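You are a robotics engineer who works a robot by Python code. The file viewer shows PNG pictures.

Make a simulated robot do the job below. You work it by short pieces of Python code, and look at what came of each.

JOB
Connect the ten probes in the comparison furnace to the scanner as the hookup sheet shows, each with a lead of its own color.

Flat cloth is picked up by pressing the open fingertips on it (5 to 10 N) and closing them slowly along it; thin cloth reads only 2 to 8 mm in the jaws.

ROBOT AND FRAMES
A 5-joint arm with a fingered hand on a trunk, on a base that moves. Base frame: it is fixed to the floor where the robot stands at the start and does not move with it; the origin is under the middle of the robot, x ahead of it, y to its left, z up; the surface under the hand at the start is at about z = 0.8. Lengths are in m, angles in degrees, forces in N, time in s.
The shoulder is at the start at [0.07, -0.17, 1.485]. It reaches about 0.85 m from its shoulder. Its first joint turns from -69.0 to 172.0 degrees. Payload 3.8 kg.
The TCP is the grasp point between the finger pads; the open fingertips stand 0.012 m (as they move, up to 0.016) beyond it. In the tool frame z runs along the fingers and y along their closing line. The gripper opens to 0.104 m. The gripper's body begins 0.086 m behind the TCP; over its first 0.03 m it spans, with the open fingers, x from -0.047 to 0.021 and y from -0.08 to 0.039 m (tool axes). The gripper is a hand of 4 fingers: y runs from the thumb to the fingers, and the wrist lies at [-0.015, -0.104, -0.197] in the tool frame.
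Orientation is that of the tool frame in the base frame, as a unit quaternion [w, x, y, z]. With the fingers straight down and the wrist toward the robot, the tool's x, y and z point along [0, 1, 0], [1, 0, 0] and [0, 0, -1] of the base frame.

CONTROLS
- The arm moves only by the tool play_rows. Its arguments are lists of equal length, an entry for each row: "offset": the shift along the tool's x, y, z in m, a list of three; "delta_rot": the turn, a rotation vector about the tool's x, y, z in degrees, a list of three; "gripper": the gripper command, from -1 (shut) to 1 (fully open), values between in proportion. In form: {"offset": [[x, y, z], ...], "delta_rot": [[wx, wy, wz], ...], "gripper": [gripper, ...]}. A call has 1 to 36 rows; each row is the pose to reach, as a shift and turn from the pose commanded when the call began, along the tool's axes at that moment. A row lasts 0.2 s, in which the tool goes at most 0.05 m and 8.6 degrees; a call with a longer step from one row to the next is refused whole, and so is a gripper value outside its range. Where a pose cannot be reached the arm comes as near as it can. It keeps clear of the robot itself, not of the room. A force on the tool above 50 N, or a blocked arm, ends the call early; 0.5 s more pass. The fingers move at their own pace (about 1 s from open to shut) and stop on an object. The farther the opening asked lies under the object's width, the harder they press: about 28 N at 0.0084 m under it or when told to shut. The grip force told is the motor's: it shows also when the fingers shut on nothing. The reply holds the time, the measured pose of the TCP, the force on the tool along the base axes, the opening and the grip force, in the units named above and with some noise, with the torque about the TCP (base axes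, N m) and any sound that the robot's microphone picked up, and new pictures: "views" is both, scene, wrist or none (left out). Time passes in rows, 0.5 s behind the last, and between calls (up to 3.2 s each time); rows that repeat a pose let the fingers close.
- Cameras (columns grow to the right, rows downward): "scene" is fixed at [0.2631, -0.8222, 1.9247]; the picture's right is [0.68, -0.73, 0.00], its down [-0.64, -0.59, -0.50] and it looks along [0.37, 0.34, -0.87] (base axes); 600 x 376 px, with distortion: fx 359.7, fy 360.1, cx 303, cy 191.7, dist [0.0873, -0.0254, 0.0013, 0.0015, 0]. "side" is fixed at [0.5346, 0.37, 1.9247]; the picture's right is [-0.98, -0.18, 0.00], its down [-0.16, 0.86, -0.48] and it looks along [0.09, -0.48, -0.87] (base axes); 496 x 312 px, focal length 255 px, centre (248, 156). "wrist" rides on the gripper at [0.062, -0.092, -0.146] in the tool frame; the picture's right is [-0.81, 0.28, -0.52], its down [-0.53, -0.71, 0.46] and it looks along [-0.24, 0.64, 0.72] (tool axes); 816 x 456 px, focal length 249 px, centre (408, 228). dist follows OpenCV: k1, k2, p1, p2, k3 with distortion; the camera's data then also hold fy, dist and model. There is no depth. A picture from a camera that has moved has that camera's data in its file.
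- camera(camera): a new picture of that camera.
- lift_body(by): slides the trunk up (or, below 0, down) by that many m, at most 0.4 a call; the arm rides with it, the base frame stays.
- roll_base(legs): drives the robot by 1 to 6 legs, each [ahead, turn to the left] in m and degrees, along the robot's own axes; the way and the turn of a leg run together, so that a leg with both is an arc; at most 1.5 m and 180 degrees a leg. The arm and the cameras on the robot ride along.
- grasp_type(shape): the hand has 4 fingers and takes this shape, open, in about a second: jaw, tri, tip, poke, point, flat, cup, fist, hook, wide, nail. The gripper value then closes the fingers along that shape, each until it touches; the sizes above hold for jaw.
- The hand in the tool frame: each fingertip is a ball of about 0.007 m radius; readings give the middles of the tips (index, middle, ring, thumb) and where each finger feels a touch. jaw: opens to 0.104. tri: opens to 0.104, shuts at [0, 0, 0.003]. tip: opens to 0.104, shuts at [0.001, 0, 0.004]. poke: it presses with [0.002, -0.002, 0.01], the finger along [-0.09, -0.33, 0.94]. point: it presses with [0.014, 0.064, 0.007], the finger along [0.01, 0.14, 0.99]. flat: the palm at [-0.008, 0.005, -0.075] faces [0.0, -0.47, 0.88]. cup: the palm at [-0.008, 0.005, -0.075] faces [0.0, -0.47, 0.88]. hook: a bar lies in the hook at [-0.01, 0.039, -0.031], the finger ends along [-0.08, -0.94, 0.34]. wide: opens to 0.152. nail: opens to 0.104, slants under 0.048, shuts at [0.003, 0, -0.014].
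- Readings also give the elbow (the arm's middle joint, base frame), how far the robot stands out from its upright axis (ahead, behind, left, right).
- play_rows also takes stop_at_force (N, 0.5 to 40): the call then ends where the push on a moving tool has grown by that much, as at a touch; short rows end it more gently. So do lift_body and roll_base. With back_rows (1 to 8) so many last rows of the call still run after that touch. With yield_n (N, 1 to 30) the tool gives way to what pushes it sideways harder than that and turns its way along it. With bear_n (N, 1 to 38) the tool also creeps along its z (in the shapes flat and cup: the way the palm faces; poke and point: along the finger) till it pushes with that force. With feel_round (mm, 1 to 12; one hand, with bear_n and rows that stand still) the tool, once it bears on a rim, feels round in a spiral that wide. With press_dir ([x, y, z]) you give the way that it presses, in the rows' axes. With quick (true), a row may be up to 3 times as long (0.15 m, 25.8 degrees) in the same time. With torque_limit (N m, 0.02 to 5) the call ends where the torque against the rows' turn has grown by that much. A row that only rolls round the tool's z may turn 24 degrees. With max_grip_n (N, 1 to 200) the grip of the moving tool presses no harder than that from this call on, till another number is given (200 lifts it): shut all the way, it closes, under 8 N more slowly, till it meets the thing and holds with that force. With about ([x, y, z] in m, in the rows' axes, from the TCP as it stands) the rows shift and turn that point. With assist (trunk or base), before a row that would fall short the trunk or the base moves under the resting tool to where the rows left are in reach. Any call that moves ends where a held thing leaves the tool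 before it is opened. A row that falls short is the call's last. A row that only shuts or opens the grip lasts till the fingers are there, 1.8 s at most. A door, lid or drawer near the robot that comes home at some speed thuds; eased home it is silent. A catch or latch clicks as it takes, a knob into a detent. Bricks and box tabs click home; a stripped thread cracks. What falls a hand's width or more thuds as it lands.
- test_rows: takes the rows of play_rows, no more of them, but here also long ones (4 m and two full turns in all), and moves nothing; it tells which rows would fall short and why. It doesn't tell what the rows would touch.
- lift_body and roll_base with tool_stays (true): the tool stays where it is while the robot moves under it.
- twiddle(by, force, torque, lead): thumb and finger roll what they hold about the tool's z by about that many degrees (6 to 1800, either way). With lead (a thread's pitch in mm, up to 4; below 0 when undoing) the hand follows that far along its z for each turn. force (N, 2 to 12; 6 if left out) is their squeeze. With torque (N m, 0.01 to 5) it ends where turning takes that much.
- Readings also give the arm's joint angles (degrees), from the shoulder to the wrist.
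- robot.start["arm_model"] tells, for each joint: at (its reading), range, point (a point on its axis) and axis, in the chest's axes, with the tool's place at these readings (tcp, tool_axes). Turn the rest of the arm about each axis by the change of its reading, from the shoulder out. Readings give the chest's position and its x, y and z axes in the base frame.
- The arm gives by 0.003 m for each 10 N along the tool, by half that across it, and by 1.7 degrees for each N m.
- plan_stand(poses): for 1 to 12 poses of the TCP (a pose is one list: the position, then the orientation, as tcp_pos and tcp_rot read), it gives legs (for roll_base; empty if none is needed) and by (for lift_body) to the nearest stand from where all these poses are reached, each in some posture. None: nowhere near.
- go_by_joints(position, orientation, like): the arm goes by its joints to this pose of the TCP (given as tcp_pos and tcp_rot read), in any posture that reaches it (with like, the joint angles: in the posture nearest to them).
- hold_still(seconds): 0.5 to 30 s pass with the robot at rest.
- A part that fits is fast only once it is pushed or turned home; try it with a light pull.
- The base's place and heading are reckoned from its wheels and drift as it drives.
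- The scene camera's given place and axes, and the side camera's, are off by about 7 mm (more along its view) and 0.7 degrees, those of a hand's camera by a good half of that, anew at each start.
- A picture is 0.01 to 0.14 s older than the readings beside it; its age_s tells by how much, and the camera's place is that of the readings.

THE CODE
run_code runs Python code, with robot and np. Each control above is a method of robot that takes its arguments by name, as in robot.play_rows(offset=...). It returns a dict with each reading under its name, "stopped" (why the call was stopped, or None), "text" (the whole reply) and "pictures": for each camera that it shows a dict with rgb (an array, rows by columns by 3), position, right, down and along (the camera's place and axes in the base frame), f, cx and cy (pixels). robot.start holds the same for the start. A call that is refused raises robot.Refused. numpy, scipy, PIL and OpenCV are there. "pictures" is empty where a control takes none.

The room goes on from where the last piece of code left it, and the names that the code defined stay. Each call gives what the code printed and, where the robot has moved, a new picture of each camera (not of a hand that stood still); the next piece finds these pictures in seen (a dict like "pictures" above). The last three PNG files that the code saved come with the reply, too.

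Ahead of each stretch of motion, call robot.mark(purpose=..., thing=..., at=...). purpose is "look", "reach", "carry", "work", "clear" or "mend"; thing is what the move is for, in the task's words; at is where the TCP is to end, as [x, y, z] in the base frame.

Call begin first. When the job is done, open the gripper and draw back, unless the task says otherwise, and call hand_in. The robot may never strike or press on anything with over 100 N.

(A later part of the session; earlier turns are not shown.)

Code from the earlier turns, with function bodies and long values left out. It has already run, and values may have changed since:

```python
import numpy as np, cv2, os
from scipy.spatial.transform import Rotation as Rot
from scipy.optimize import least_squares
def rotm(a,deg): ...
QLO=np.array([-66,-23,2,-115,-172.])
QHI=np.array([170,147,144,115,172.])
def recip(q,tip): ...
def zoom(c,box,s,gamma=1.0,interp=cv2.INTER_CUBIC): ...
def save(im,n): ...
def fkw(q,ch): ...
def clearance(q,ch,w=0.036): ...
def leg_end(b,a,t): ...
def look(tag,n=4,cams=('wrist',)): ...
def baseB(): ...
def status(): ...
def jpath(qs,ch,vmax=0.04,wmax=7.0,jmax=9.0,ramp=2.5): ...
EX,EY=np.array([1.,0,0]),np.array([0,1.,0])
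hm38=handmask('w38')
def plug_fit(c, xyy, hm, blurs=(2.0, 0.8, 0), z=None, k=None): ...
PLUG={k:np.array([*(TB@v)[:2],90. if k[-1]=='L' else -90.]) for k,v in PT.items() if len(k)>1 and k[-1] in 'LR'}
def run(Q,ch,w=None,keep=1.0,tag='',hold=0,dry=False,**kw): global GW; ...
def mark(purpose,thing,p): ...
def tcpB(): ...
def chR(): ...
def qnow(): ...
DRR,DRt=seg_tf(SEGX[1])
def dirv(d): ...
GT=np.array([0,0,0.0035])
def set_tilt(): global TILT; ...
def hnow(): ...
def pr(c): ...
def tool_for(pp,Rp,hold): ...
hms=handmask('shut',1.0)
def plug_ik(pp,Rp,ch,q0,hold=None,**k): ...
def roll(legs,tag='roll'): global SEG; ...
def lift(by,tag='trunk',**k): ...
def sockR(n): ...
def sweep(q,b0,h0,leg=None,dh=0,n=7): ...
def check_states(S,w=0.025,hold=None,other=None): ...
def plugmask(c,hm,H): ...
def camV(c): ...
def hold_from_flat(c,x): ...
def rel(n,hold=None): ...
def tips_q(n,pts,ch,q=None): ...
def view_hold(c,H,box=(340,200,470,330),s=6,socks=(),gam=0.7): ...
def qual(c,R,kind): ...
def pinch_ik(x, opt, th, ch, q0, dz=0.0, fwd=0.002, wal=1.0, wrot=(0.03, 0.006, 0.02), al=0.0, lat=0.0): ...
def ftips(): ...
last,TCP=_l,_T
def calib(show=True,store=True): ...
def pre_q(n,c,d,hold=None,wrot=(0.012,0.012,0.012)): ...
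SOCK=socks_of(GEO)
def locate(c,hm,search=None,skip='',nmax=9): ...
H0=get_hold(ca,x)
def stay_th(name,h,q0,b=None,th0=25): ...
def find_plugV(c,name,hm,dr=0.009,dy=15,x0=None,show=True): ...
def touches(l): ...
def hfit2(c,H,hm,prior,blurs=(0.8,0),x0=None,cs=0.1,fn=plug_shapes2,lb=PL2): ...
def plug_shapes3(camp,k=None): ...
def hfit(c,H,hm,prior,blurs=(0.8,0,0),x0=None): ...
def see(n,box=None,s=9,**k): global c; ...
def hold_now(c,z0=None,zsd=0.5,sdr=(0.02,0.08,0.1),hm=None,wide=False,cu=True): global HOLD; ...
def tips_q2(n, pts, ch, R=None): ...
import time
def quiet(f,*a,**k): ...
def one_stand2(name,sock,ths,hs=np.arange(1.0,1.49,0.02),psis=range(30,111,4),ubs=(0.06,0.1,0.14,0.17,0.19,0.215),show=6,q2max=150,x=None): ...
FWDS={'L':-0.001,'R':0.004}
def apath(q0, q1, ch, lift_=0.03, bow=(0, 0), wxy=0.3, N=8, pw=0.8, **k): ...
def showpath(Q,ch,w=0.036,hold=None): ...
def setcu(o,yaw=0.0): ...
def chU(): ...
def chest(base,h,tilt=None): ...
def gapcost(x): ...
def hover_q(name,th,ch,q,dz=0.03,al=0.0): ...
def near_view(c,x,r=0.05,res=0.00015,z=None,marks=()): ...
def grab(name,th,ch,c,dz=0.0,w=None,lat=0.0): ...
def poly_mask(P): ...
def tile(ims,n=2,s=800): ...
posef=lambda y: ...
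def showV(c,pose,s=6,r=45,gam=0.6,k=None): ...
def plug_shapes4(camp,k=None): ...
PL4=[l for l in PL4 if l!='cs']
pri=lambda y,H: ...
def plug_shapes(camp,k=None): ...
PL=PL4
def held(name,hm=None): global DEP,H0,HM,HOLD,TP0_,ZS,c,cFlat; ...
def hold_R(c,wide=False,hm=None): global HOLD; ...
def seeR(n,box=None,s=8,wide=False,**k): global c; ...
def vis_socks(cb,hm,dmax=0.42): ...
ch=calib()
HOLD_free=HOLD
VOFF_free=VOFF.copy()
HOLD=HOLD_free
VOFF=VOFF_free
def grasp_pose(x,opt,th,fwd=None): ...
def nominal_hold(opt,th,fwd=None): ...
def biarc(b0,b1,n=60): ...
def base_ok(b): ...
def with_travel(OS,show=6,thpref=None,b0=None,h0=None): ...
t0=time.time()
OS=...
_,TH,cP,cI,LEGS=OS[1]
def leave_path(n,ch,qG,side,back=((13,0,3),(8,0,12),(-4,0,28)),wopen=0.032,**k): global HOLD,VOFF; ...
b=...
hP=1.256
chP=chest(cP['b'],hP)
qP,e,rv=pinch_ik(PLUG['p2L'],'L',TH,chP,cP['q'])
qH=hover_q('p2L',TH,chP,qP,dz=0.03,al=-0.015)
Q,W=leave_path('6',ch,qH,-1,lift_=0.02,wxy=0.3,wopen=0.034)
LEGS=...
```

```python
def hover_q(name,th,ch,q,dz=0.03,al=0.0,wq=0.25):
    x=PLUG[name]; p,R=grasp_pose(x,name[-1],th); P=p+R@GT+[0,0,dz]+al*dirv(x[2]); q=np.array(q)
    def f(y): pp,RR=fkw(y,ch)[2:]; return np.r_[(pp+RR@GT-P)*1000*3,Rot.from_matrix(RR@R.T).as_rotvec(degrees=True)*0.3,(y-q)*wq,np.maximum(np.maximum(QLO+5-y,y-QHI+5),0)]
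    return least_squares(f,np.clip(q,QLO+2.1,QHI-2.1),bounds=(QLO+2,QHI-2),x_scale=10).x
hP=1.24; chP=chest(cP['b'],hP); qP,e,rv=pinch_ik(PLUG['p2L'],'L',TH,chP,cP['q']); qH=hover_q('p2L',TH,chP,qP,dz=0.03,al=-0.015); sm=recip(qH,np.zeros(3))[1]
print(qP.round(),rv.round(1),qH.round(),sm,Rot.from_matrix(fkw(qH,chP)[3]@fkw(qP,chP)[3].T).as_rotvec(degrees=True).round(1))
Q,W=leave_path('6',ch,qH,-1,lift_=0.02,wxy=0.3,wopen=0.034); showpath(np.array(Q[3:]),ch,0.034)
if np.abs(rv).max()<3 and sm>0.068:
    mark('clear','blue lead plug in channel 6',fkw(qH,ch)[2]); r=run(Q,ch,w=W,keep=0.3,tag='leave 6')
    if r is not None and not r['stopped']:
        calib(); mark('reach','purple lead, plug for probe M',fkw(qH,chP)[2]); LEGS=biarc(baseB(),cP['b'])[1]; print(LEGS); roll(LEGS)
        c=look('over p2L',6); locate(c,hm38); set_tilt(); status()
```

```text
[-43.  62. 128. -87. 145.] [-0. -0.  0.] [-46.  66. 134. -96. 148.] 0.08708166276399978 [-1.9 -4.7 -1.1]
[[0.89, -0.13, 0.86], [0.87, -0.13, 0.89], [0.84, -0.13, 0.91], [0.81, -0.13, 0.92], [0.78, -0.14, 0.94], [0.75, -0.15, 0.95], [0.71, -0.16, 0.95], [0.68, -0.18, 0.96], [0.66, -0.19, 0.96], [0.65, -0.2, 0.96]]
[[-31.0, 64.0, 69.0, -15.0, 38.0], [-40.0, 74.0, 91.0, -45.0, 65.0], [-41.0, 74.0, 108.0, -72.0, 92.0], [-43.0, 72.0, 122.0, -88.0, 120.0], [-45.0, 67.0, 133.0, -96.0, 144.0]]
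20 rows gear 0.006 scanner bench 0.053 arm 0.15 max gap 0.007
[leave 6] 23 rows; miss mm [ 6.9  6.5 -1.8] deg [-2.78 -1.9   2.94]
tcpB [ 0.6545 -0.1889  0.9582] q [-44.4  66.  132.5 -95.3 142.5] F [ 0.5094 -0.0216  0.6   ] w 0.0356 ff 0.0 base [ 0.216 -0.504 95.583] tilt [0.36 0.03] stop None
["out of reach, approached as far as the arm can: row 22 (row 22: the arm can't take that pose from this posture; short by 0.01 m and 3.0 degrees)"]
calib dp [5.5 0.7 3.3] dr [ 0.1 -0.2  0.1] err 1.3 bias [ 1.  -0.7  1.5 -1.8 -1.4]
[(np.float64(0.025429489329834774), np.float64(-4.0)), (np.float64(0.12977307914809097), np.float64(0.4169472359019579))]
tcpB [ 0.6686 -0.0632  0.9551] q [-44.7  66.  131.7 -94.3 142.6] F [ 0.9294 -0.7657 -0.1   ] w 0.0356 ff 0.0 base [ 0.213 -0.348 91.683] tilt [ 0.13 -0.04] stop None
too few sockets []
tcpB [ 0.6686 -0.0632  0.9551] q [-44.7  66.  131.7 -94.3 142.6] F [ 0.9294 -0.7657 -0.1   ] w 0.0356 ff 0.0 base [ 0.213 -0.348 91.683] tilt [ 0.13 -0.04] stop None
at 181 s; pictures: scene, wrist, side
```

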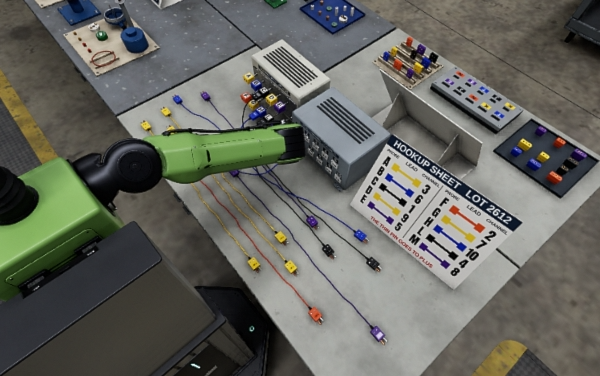

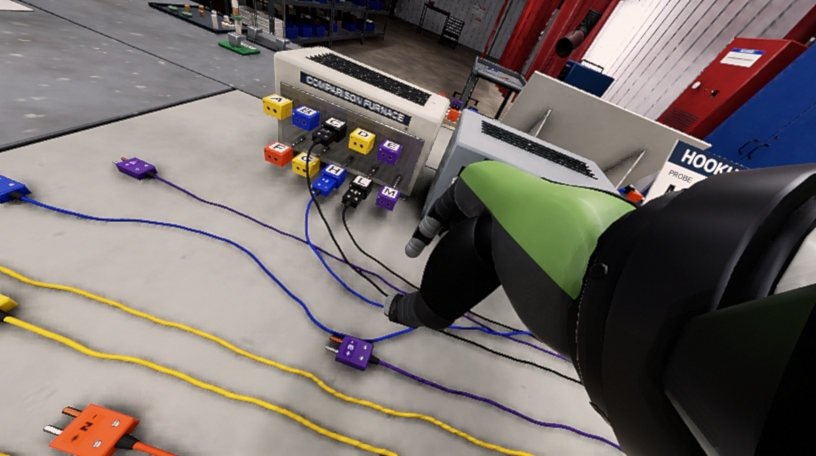

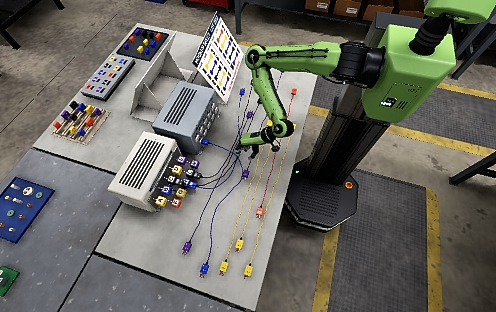

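```python
cHigh=c
lift(hP-hnow()); c=look('hover p2L',8); locate(c,hm38); set_tilt(); status(); x=find_plugV(c,'p2L',hm38); PLUG['p2L']=x
ft=np.array(last['fingertips'])[[0,3]]; p_,R_=grasp_pose(x,'L',TH)
save(near_view(c,x,marks=p_+ft@R_.T),'a.png'); save(near_view(cHigh,x),'b.png') if 0 else None; th,c_=stay_th('p2L',hnow(),qP,th0=TH)
save(zoom(cHigh,(300,310,420,390),8,0.8)[0],'b.png')
```

```text
tcpB [ 0.6676 -0.0619  0.8369] q [-44.7  66.  131.6 -94.2 142.7] F [ 0.6453  0.4045 -0.1   ] w 0.0356 ff 0.0 base [ 0.213 -0.348 91.683] tilt [ 0.1  -0.01] stop None
located: shift [ 0.2 -0.2 -0. ] view [ 0.  -0.  -0.4 -0.2  0.8 -0. ] px {'M': 0.05, 'L': 0.22, '1': 0.08, 'E': 0.14}
tcpB [ 0.6678 -0.0621  0.8369] q [-44.7  66.  131.6 -94.2 142.7] F [ 0.6453  0.4044 -0.1   ] w 0.0356 ff 0.0 base [ 0.213 -0.348 91.675] tilt [ 0.1  -0.01] stop None
p2L [ 0.6599 -0.0496 90.95  ] sd [0.05 0.05 0.16] rms 0.055 seen 0.65 moved [ 0.4 -0.6  0.4]
theta 21.2 resid [ 0. -0.  0.] [ 0.  0. -0.]
a 0.000 t 0.0 h 1.240 b [ 0.213 -0.348 91.675] q [-44.  62. 128. -85. 146.] k [0.9 0.2 1. ] ax [-0.5  0.8 -0.1] s 0.09 gap 1 qc 0.7 tot 0.0
at 183 s; pictures: scene, wrist, side, a.png, b.png
```

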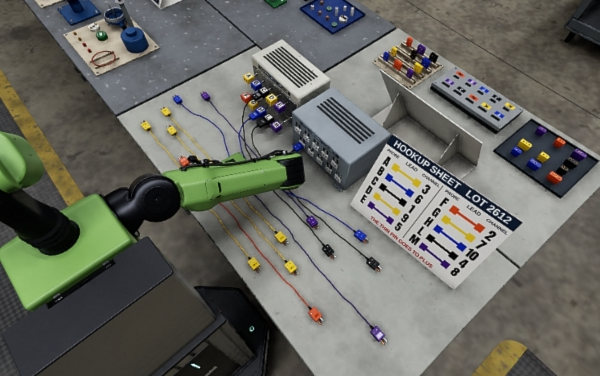

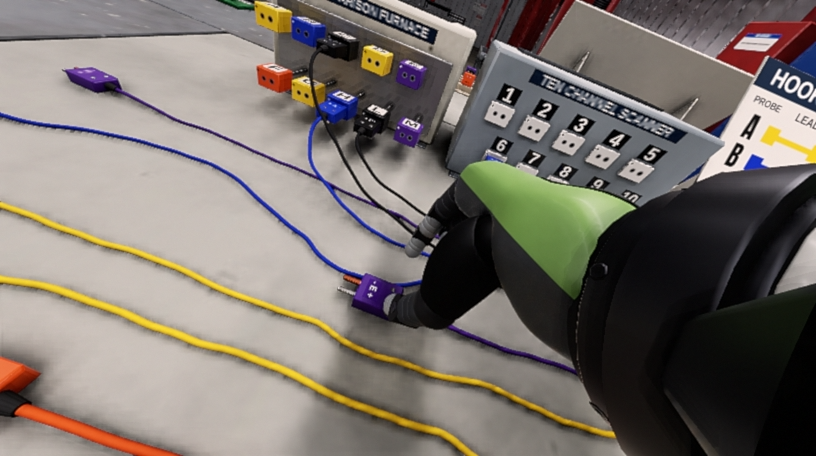

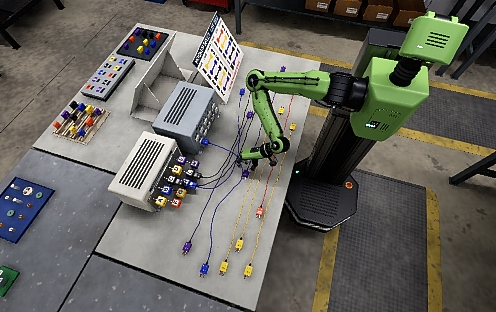

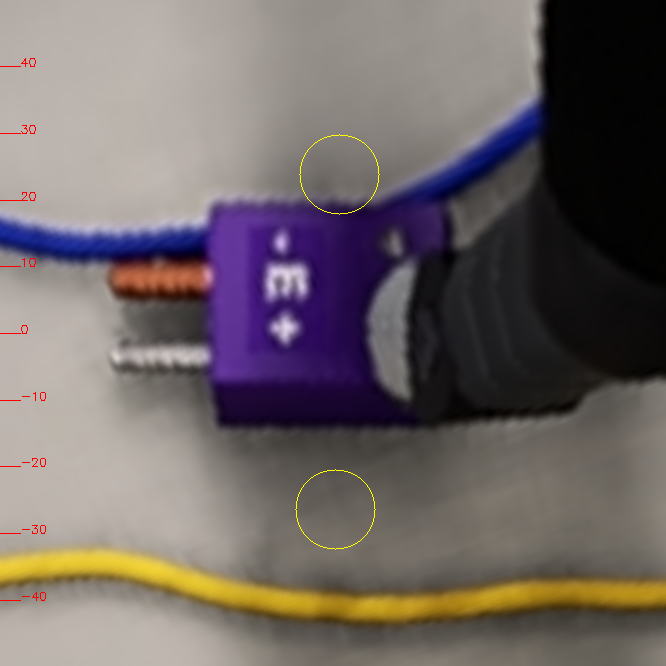

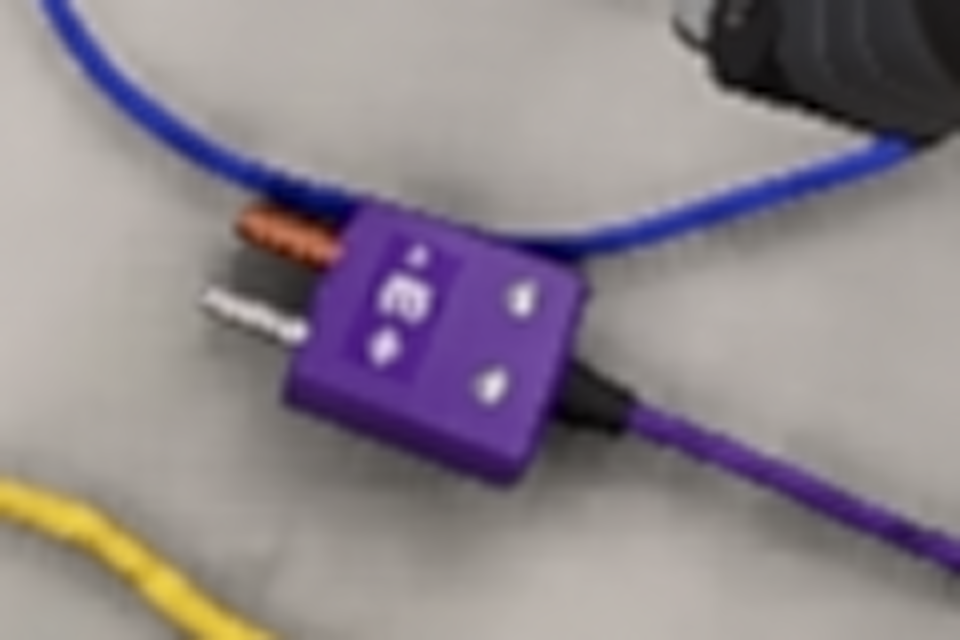

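```python
FWDS['L']=0.002; TH=21.2; ch=calib()
mark('reach','purple lead, plug for probe M',grasp_pose(PLUG['p2L'],'L',TH)[0])
r=grab('p2L',TH,ch,c,dz=0.0008,w=0.034)
if r is not None: c=look('held p2L',8); held('p2L')
```

```text
calib dp [ 3.8 -0.9  2.5] dr [-0.1 -0.  -0. ] err 2.8 bias [ 0.3 -0.2  0.1 -0.1 -0.4]
end [-44.  63. 128. -85. 146.] [-0.  0. -0.] [-0.  -0.6  0. ]
[pinch p2L] 7 rows; miss mm [-5.6 -2.8 -0.1] deg [0.05 0.54 0.18]
tcpB [ 0.6541 -0.0516  0.8119] q [-43.4  61.7 128.3 -85.4 145.2] F [-4.0634 -1.849  12.6   ] w 0.019 ff 28.5 base [ 0.213 -0.348 91.675] tilt [ 0.   -0.08] stop None
['touch: [[0.0035, 0.012, 0.0036], -, -, [-0.0003, -0.0171, 0.006]]']
located: shift [-0.4  0.5 -0.1] view [-0.2  0.3  0.1  0.7 -0.1  0.5] px {'M': 0.04, 'L': 0.13, '1': 0.05, 'H': 0.15}
p2L [ 0.6539 -0.0477 99.0158] sd [0.06 0.02 0.16] rms 0.071 seen 0.52 moved [-6.   1.8  8.1]
pinch in plug axes [-18.5   0.2   3.3] skew -10.9 touches in plug [[-17.5, -12.2, 4.9], [-14.6, 16.8, 0.2]]
at 186 s; pictures: scene, wrist, side, a.png
```

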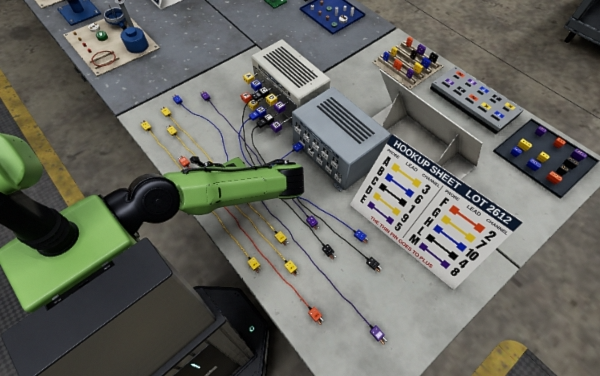

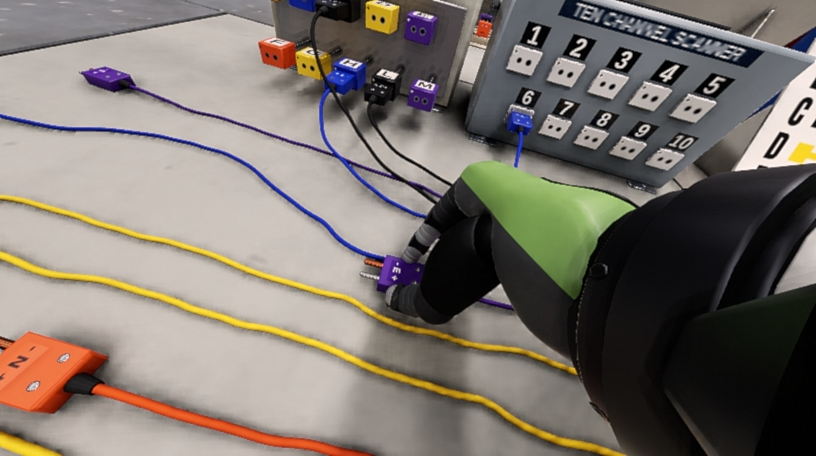

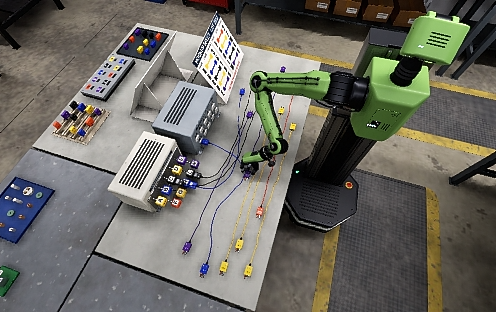

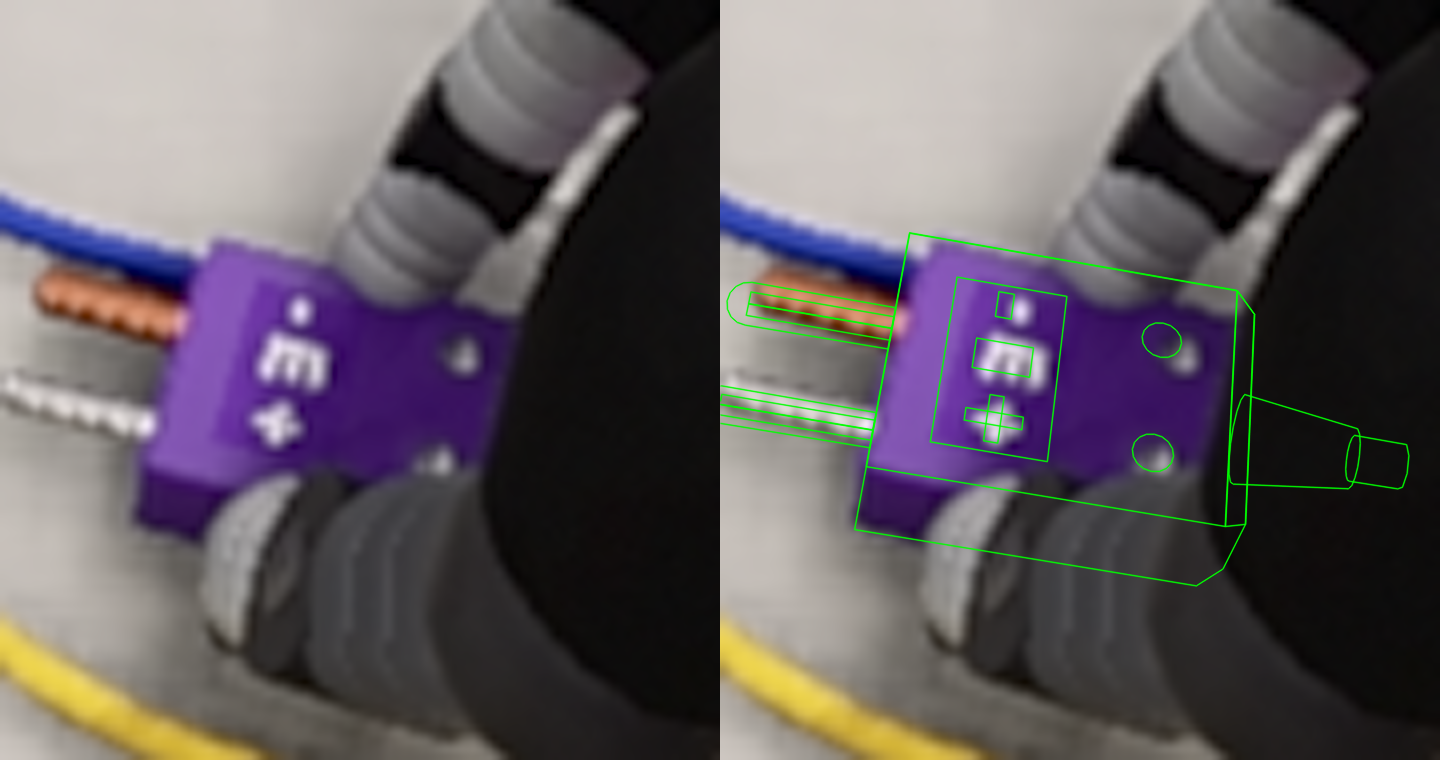

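```python
print(ftips(),last['fingertips']); p,R=tcpB(); T=touches(last); print(p+T@R.T, 'torque',DRR@last['ft_torque'])
for yaw in(100,104,108):
    r_=plug_fit(camV(c),[0.654,-0.05,yaw],hms,blurs=(1.5,0.8,0)); print(r_)
H,x,s,rms=hfit(c,hold_from_flat(c,[0.654,-0.05,104]),hms,lambda y,H:np.r_[y[:3]/0.001,y[3:]/0.15],blurs=(1.5,0.8,0,0)); pp,Rp=p+R@H[0],R@H[1]; print(pp,Rot.from_matrix(Rp).as_euler('xyz',degrees=True),rms,(((T-H[0])@H[1])*1000).round(1)); save(view_hold(c,H,box=(350,235,440,320),s=8),'a.png')
```

```text
[[ 0.6687 -0.0445  0.8098]
 [ 0.6348 -0.0464  0.8094]] [[0.0053, 0.0147, 0.0049], [-0.0081, -0.0044, -0.0496], [-0.0251, -0.0069, -0.0572], [0.0028, -0.0191, 0.0031]]
[[ 0.6659 -0.0466  0.8103]
 [ 0.6368 -0.0483  0.8056]] torque [0.0065 0.2844 0.    ]
(array([ 0.6535, -0.0489, 96.5384]), array([0.0001, 0.    , 0.1409]), np.float32(0.055490334), np.float64(0.49010367577756836))
(array([ 0.654 , -0.0488, 98.537 ]), array([0.0001, 0.0001, 0.1467]), np.float32(0.062076554), np.float64(0.5011842728564662))
(array([  0.6546,  -0.0481, 104.5549]), array([0.0001, 0.0001, 0.2556]), np.float32(0.08055993), np.float64(0.524170616113744))
[ 0.6534 -0.0323  0.8022] [-0.2831  1.7116 93.762 ] 0.054727234 [[-15.3 -11.5   7.6]
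 [-14.9  17.6   3.1]]
at 186 s; pictures: a.png
```

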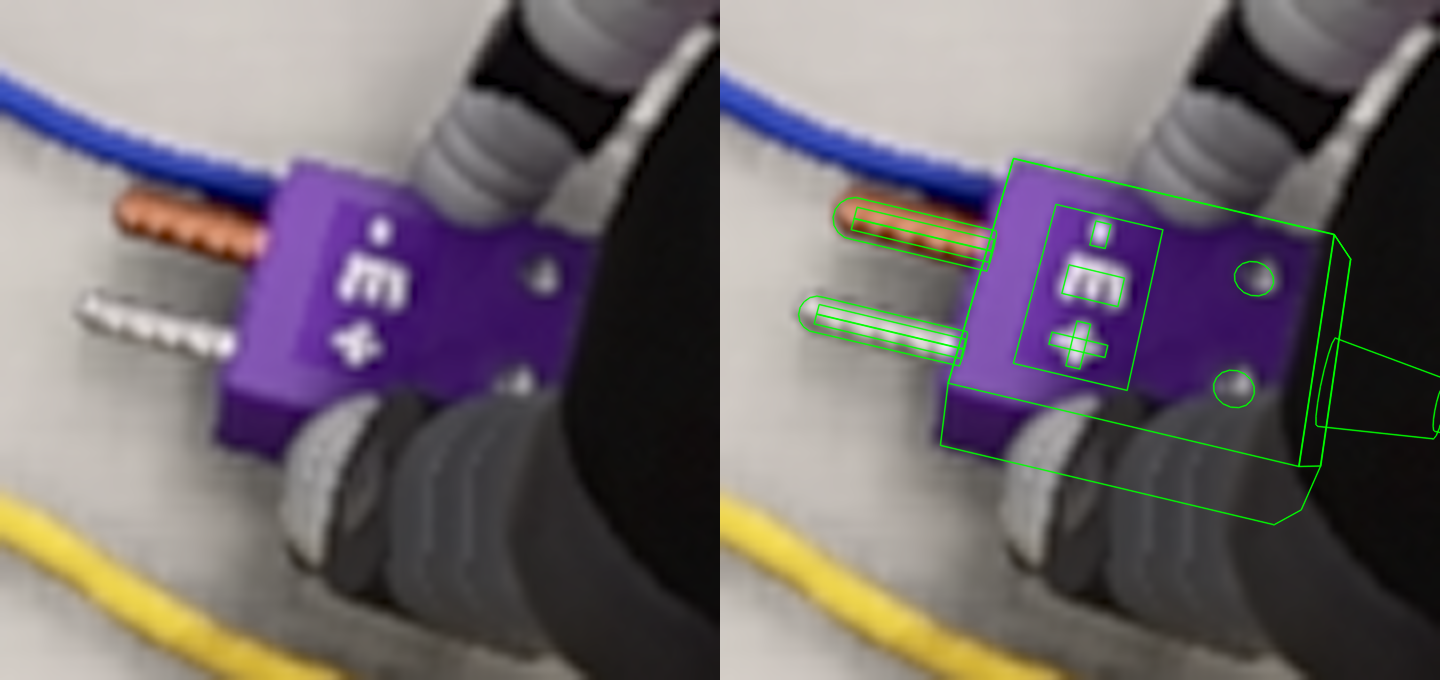

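```python
PL3=['hull','f0','f2','scr','lbl','gl','txt','ag','ag1','ag2','cu','cu1','cu2','boot','cord']
def use_model(opt):
    global PL,MODEL
    MODEL=opt; PL=PL3 if opt=='L' else PL4
def plug_shapes(camp,k=None): return plug_shapes3(camp) if MODEL=='L' else plug_shapes4(camp)
def hfit(c,H,hm,prior,blurs=(0.8,0,0),x0=None): return hfit2(c,H,hm,prior,blurs=blurs,x0=x0,cs=0.08,fn=plug_shapes,lb=PL)
use_model('L'); PLUG['p2L']=np.array([0.654,-0.049,94.0]); held('p2L')
def ins_height(n,hold,hs=np.arange(1.2,1.47,0.005),q0=None,d=0.006,show=True):
    q=cI['q'] if q0 is None else q0; out=[]; b=baseB()
    for h in hs:
        q_,e,rv=plug_ik(SOCK[n]-[d,0,0],sockR(n),chest(b,h),q,hold,wrot=(0.012,0.025,0.025)); c_=dict(a=0,t=0,h=h,b=b,q=q_); qual(c_,tool_for(SOCK[n],sockR(n),hold)[1],'ins'); out.append((c_['qc']+(np.array(rv)**2*[0.25,0.6,0.6]).sum()+(e@e)*1e6,c_,rv))
    out.sort(key=lambda r:r[0])
    if show: pr(out[0][1]); print('residual turn',out[0][2].round(1))
    return out[0][1]
TILT=rotm(EX,0.4); d_=ins_height('M',H0); d2=ins_height('M',nominal_hold('L',TH))
```

```text
located: shift [-0.  0.  0.] view [-0.2  0.3  0.1  0.7 -0.1  0.6] px {'M': 0.03, 'L': 0.13, '1': 0.05, 'H': 0.14}
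p2L [ 0.6526 -0.0484 94.3404] sd [0.05 0.05 0.16] rms 0.054 seen 0.49 moved [-1.4  0.6  0.3]
pinch in plug axes [-17.9  -1.3   3.3] skew -6.2 touches in plug [[-16.0, -13.5, 4.9], [-15.4, 15.6, 0.2]]
a 0.000 t 0.0 h 1.305 b [ 0.212 -0.347 91.628] q [  34.   43.   33. -104.  159.] k [-1.1 -1.6  0.7] ax [0.9 0.1 0.3] s 0.17 gap 0 qc 2.3 tot 0.0
residual turn [0.3 0.  0. ]
a 0.000 t 0.0 h 1.310 b [ 0.212 -0.347 91.628] q [  30.   43.   38. -103.  154.] k [-0.9 -1.6  0.7] ax [0.9 0.2 0.3] s 0.17 gap 0 qc 1.8 tot 0.0
residual turn [0.1 0.  0. ]
at 186 s; pictures: a.png
```

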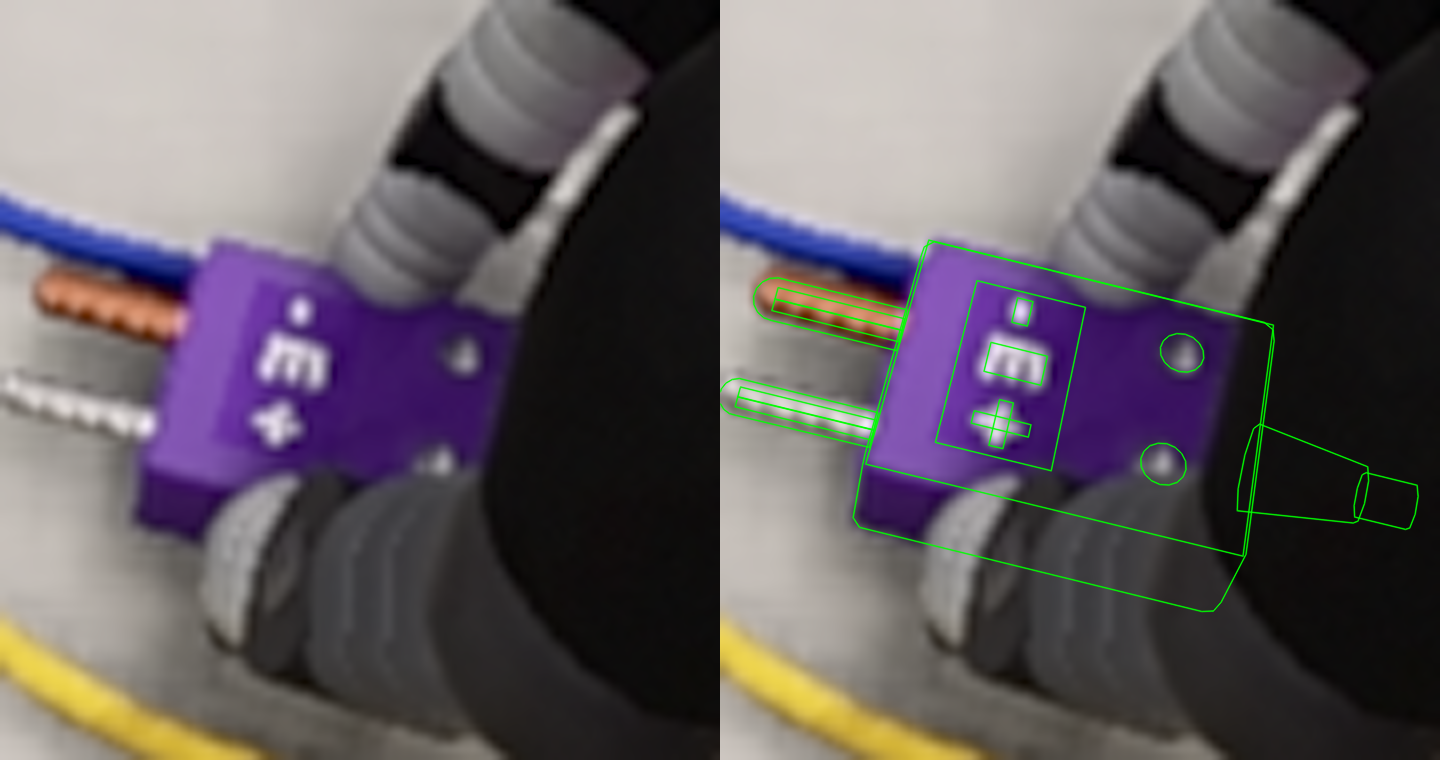

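```python
mark('carry','purple lead plug to probe M',tool_for(SOCK['M']-[0.04,0,0],sockR('M'),H0)[0])
lift(1.308-hnow()); c=look('lifted p2L',8); locate(c,plugmask(c,hms,HOLD)); hold_now(c,wide=True); T=touches(last); print((((T-HOLD[0])@HOLD[1])*1000).round(1)); save(view_hold(c,HOLD,box=(350,235,440,320),s=8),'a.png')
TILT=rotm(EX,0.4); cI=ins_height('M',HOLD,hs=[hnow()]); ins_height('M',HOLD)
ch=calib(); qT,rv=pre_q('M',cI,(-0.028,0,0.004)); print(qT.round(),rv.round(1)); Q=apath(qnow(),qT,ch,lift_=0.012,wxy=0.25); showpath(Q,ch,0.025,HOLD); run(Q,ch,keep=0.3,dry=True)
```

```text
tcpB [ 0.6606 -0.0498  0.8777] q [-43.4  62.1 127.8 -85.5 145.5] F [-0.8586 -0.3358 -0.5   ] w 0.0152 ff 12.8 base [ 0.212 -0.347 91.628] tilt [ 0.11 -0.  ] stop None
located: shift [-0.2  0.2 -0. ] view [-0.2  0.3  0.1  0.7 -0.2  0.3] px {'M': 0.06, 'L': 0.31, '1': 0.03, 'E': 0.09}
GT in plug [-17.23  -1.44   3.03] z by touch [3.2] turn from flat [-0.1 -0.6 -1. ] cu [-0.07  4.4 ] rms 0.045 tips moved [-0.67 -0.36  0.54]
[[-18.1 -13.    2.9]
 [-14.5  12.9   2.9]]
a 0.000 t 0.0 h 1.308 b [ 0.212 -0.346 91.582] q [  34.   43.   32. -103.  158.] k [-1.1 -1.6  0.7] ax [0.9 0.1 0.3] s 0.17 gap 0 qc 2.3 tot 0.0
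residual turn [0.1 0.  0. ]
a 0.000 t 0.0 h 1.305 b [ 0.212 -0.346 91.582] q [  34.   43.   33. -104.  157.] k [-1.1 -1.6  0.7] ax [0.9 0.1 0.3] s 0.17 gap 0 qc 2.3 tot 0.0
residual turn [-0.1 -0.  -0. ]
calib dp [0.9 1.1 4.1] dr [-0.   0.1  0. ] err 3.0 bias [-0.3  0.3 -0.2  0.4  0.3]
[  29.   40.   44. -113.  161.] [-3.2 -1.  -0.5]
[[0.68, -0.04, 0.88], [0.71, -0.03, 0.88], [0.74, -0.02, 0.88], [0.77, -0.01, 0.88], [0.79, 0.0, 0.88], [0.82, 0.01, 0.87], [0.83, 0.01, 0.86], [0.82, -0.0, 0.86]]
[[-41.0, 61.0, 125.0, -87.0, 147.0], [-22.0, 52.0, 111.0, -99.0, 151.0], [-2.0, 46.0, 89.0, -109.0, 154.0], [22.0, 42.0, 55.0, -109.0, 160.0]]
17 rows gear 0.003 plug L bench 0.043 arm 0.19 max gap 0.004
dry ok 17 (np.float64(0.020475462916426386), np.float64(6.7743624069399075))
at 188 s; pictures: scene, wrist, side, a.png
```

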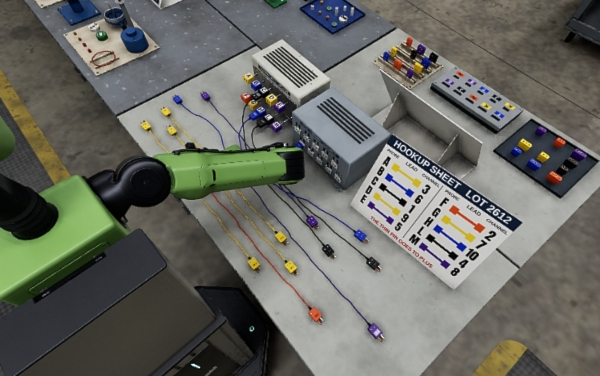

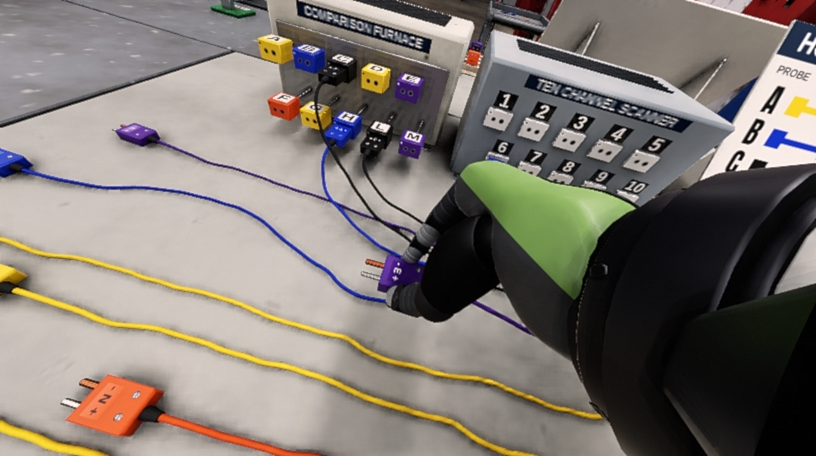

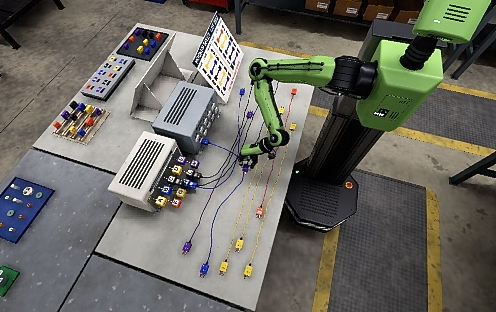

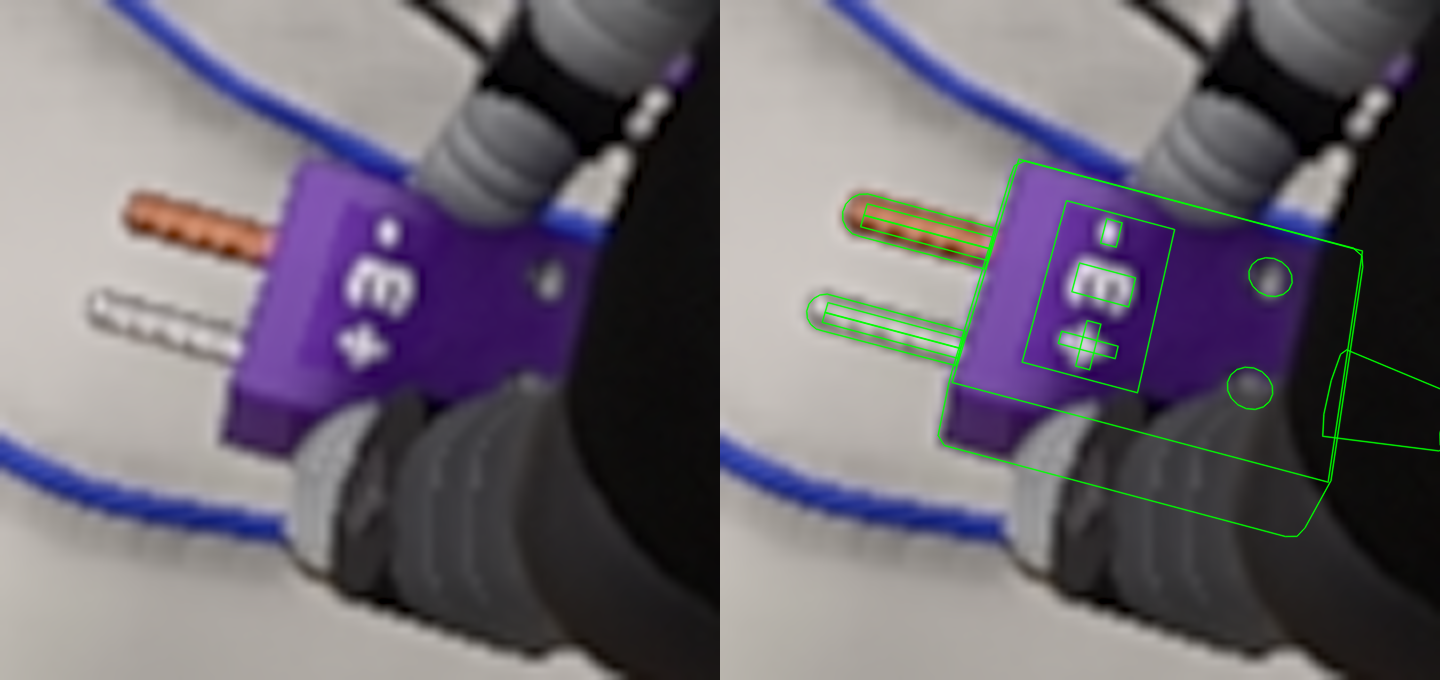

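```python
qT,rv=pre_q('M',cI,(-0.022,-0.002,0.004)); print(qT.round(),rv.round(1)); Q=apath(qnow(),qT,ch,lift_=0.014,wxy=1.0,bow=(-0.005,-0.012)); showpath(Q,ch,0.025,HOLD)
cl=float(check_states([(q,ch) for q in Q[1:]],0.025,HOLD).split()[1])
if cl>0.008:
    r=run(Q,ch,keep=0.3,tag='carry')
    if r is not None: tp=see('M')
```

```text
[  29.   41.   42. -112.  161.] [-3.1 -0.9 -0.6]
[[0.67, -0.05, 0.88], [0.69, -0.05, 0.88], [0.71, -0.05, 0.88], [0.75, -0.03, 0.88], [0.79, -0.01, 0.87], [0.82, -0.0, 0.86], [0.83, -0.0, 0.86], [0.82, -0.0, 0.86]]
[[-41.0, 60.0, 126.0, -89.0, 147.0], [-25.0, 50.0, 117.0, -107.0, 150.0], [-5.0, 45.0, 91.0, -109.0, 157.0], [19.0, 42.0, 57.0, -111.0, 161.0]]
17 rows gear 0.009 plug L bench 0.043 arm 0.19 max gap 0.004
[carry] 17 rows; miss mm [ 2.1 -0.5  1.5] deg [ 0.19 -0.19  0.1 ]
tcpB [ 0.8205 -0.0061  0.8585] q [  29.1   41.    42.8 -112.8  160.8] F [ 0.4797 -1.1401 -0.4   ] w 0.0159 ff 13.2 base [ 0.212 -0.346 91.582] tilt [0.13 0.  ] stop None
['touch: [[-0.0001, 0.0121, 0.0041], -, -, [0.0012, -0.0139, 0.0037]]']
located: shift [ 0.1 -0.1  0. ] view [ 0.1 -0.2 -0.4 -0.5 -0.1  0.1] px {'D': 0.2, 'E': 0.24, 'L': 0.7, 'M': 0.14, '1': 0.14}
GT in plug [-18.27  -1.04   3.13] z by touch [3.2 3.4] turn from flat [ 0.3 -3.1 -4.2] cu [0.03 4.6 ] rms 0.055 tips moved [ 1.16 -2.22  1.34]
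pin tips from M: mm [-25.52  -3.46  10.  ] roll,pitch,yaw [-2.4 -4.  -3.5]
at 193 s; pictures: scene, wrist, side, a.png
```

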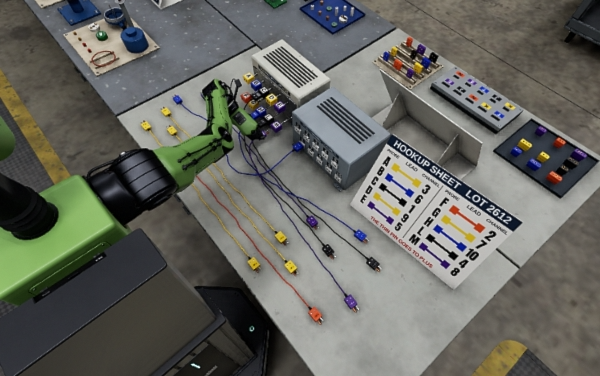

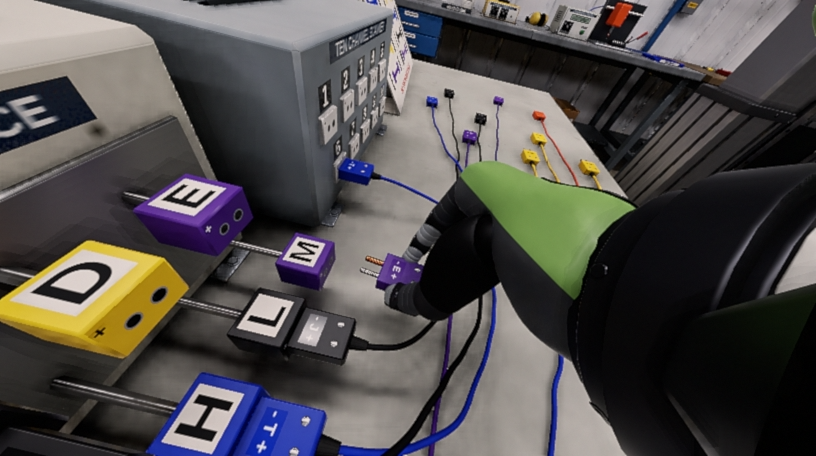

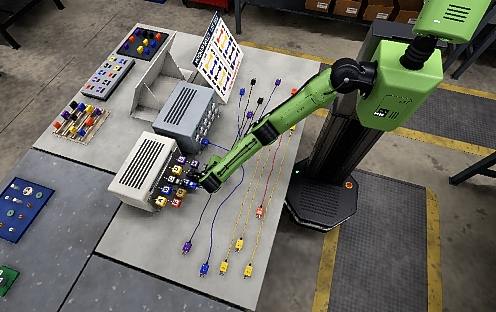

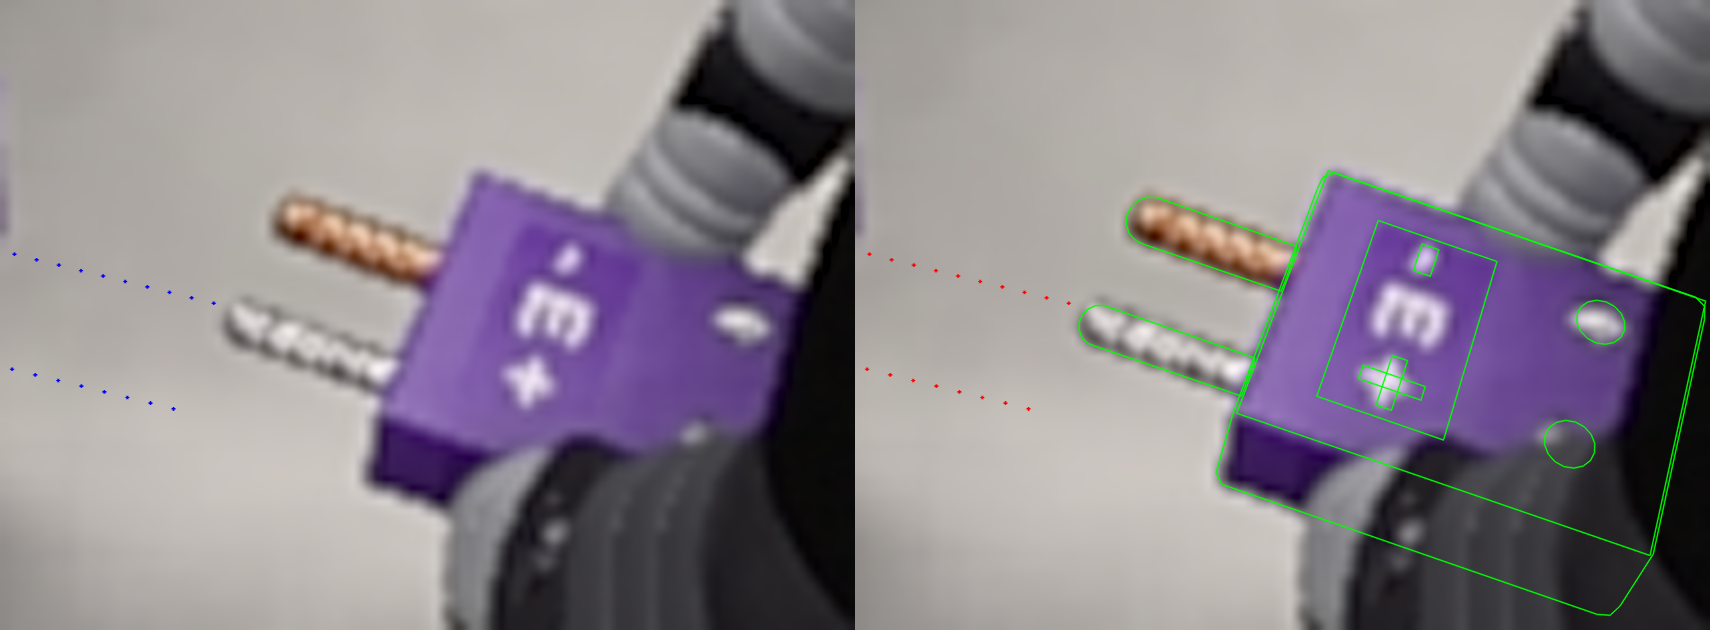

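```python
def approach(n,ch,end=(-4.5,0,0),keep=1.0,hold=1):
    tp,_=rel(n); end=np.array(end,float); pts=[end+(tp-end)*[a,b,b] for a,b in((0.6,0.45),(0.25,0.1))]+[end] if tp[0]<-18 else [end]
    Q,rv=tips_q(n,pts,ch); Q=jpath([qnow()]+Q,ch,vmax=0.009,wmax=3,jmax=4,ramp=2.5); print('end turn',rv.round(1))
    return run(Q,ch,keep=keep,tag='line up '+n,hold=hold)
ch=calib(); mark('carry','purple lead plug to probe M',tool_for(SOCK['M']-[0.019,0,0],sockR('M'),HOLD)[0])
r=approach('M',ch)
if r is not None: tp=see('M'); ch=calib()
```

```text
calib dp [-2.   0.1  0.2] dr [-0.2  0.2 -0.1] err 2.0 bias [-0.4  0.   0.5  0.1  0.2]
pin tips from M: mm [-25.52  -3.46  10.  ] roll,pitch,yaw [-2.4 -4.  -3.5]
end turn [-1.1 -0.  -0.1]
[line up M] 7 rows; miss mm [-1.1  0.7  0.8] deg [-0.19  0.4  -0.16]
tcpB [ 0.8409 -0.0042  0.8516] q [  33.3   42.4   33.8 -105.5  153.6] F [-0.6765 -0.2059 -0.1   ] w 0.0149 ff 12.9 base [ 0.212 -0.347 91.596] tilt [0.13 0.01] stop None
['touch: [[0.0006, 0.0129, 0.0043], -, -, [0.0015, -0.014, 0.0041]]']
located: shift [ 0.2 -0.2  0. ] view [ 0.3 -0.5 -0.9 -0.4 -1.1  0.6] px {'D': 0.33, 'E': 0.28, 'L': 0.75, 'M': 0.22, '1': 0.15}
GT in plug [-17.74  -1.23   3.44] z by touch [3.2 3.4 4.7] turn from flat [ 0.5 -2.8 -2.9] cu [-0.02  4.7 ] rms 0.052 tips moved [-0.59  0.91 -0.5 ]
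pin tips from M: mm [-5.54  1.08 -0.5 ] roll,pitch,yaw [-1.   0.7  1. ]
calib dp [-0.5 -0.1 -1.2] dr [ 0.  -0.2  0.1] err 1.4 bias [ 0.   0.   0.2 -0.3 -0.1]
at 194 s; pictures: scene, wrist, side, a.png
```

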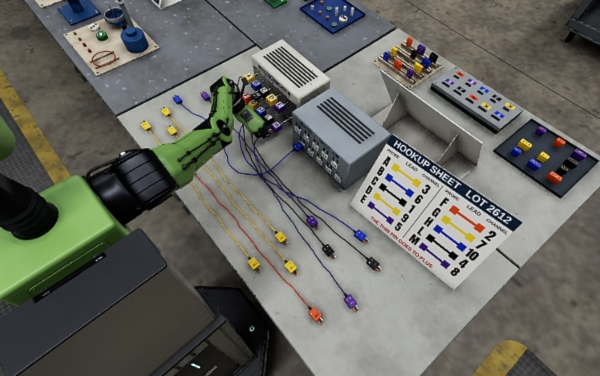

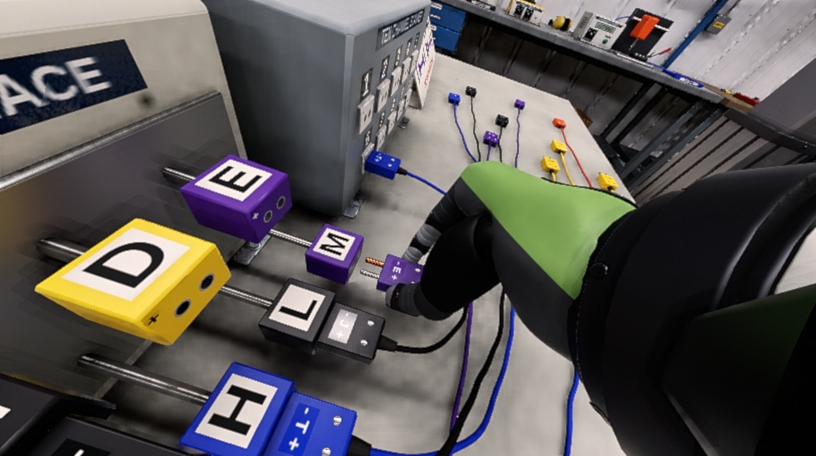

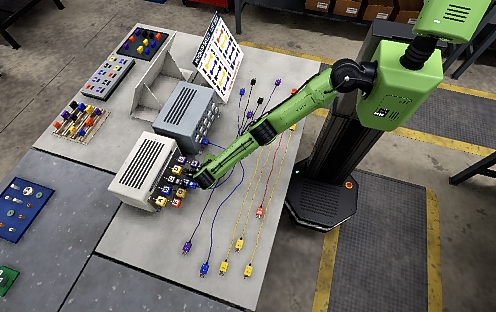

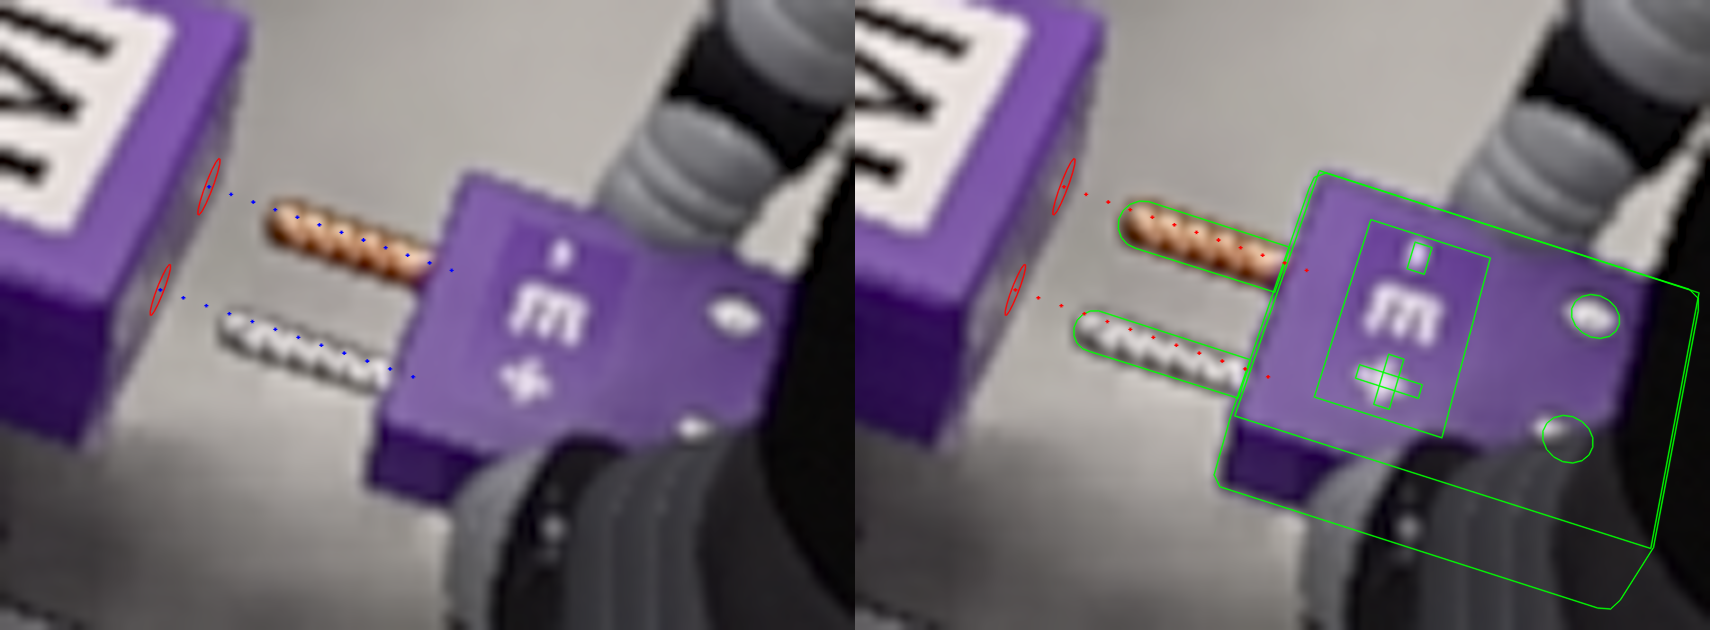

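```python
mark('work','purple lead plug into probe M',tool_for(SOCK['M'],sockR('M'),HOLD)[0])
Q=tips_q2('M',[(-4.5,0,0),(-3,0,0),(-1,0,0),(1,0,0),(3,0,0)],ch); r=run(Q,ch,tag='enter M'); tp=see('M')
```

```text
[enter M] 5 rows; miss mm [-0.4 -0.2  1.4] deg [-0.2   0.17 -0.09]
tcpB [ 0.8492 -0.0058  0.8535] q [  34.6   43.    31.3 -103.6  152.7] F [-4.6444 -0.7209 -0.4   ] w 0.0153 ff 23.9 base [ 0.212 -0.347 91.623] tilt [0.08 0.  ] stop None
['touch: [[-0.0004, 0.0118, 0.0037], -, -, [0.0002, -0.0132, 0.0028]]']
located: shift [-0.  -0.1  0. ] view [-0.2 -0.4 -1.5  1.1 -0.3  0.5] px {'D': 0.2, 'E': 0.25, 'L': 0.7, 'M': 0.16}
GT in plug [-16.97  -0.58   3.4 ] z by touch [3.2 3.4 4.7 3.2] turn from flat [ 0.4 -3.1 -0.9] cu [-0.02  4.5 ] rms 0.061 tips moved [-0.78  0.42  0.24]
pin tips from M: mm [1.04 0.21 0.75] roll,pitch,yaw [-0.5  0.5  3. ]
at 196 s; pictures: scene, wrist, side, a.png
```

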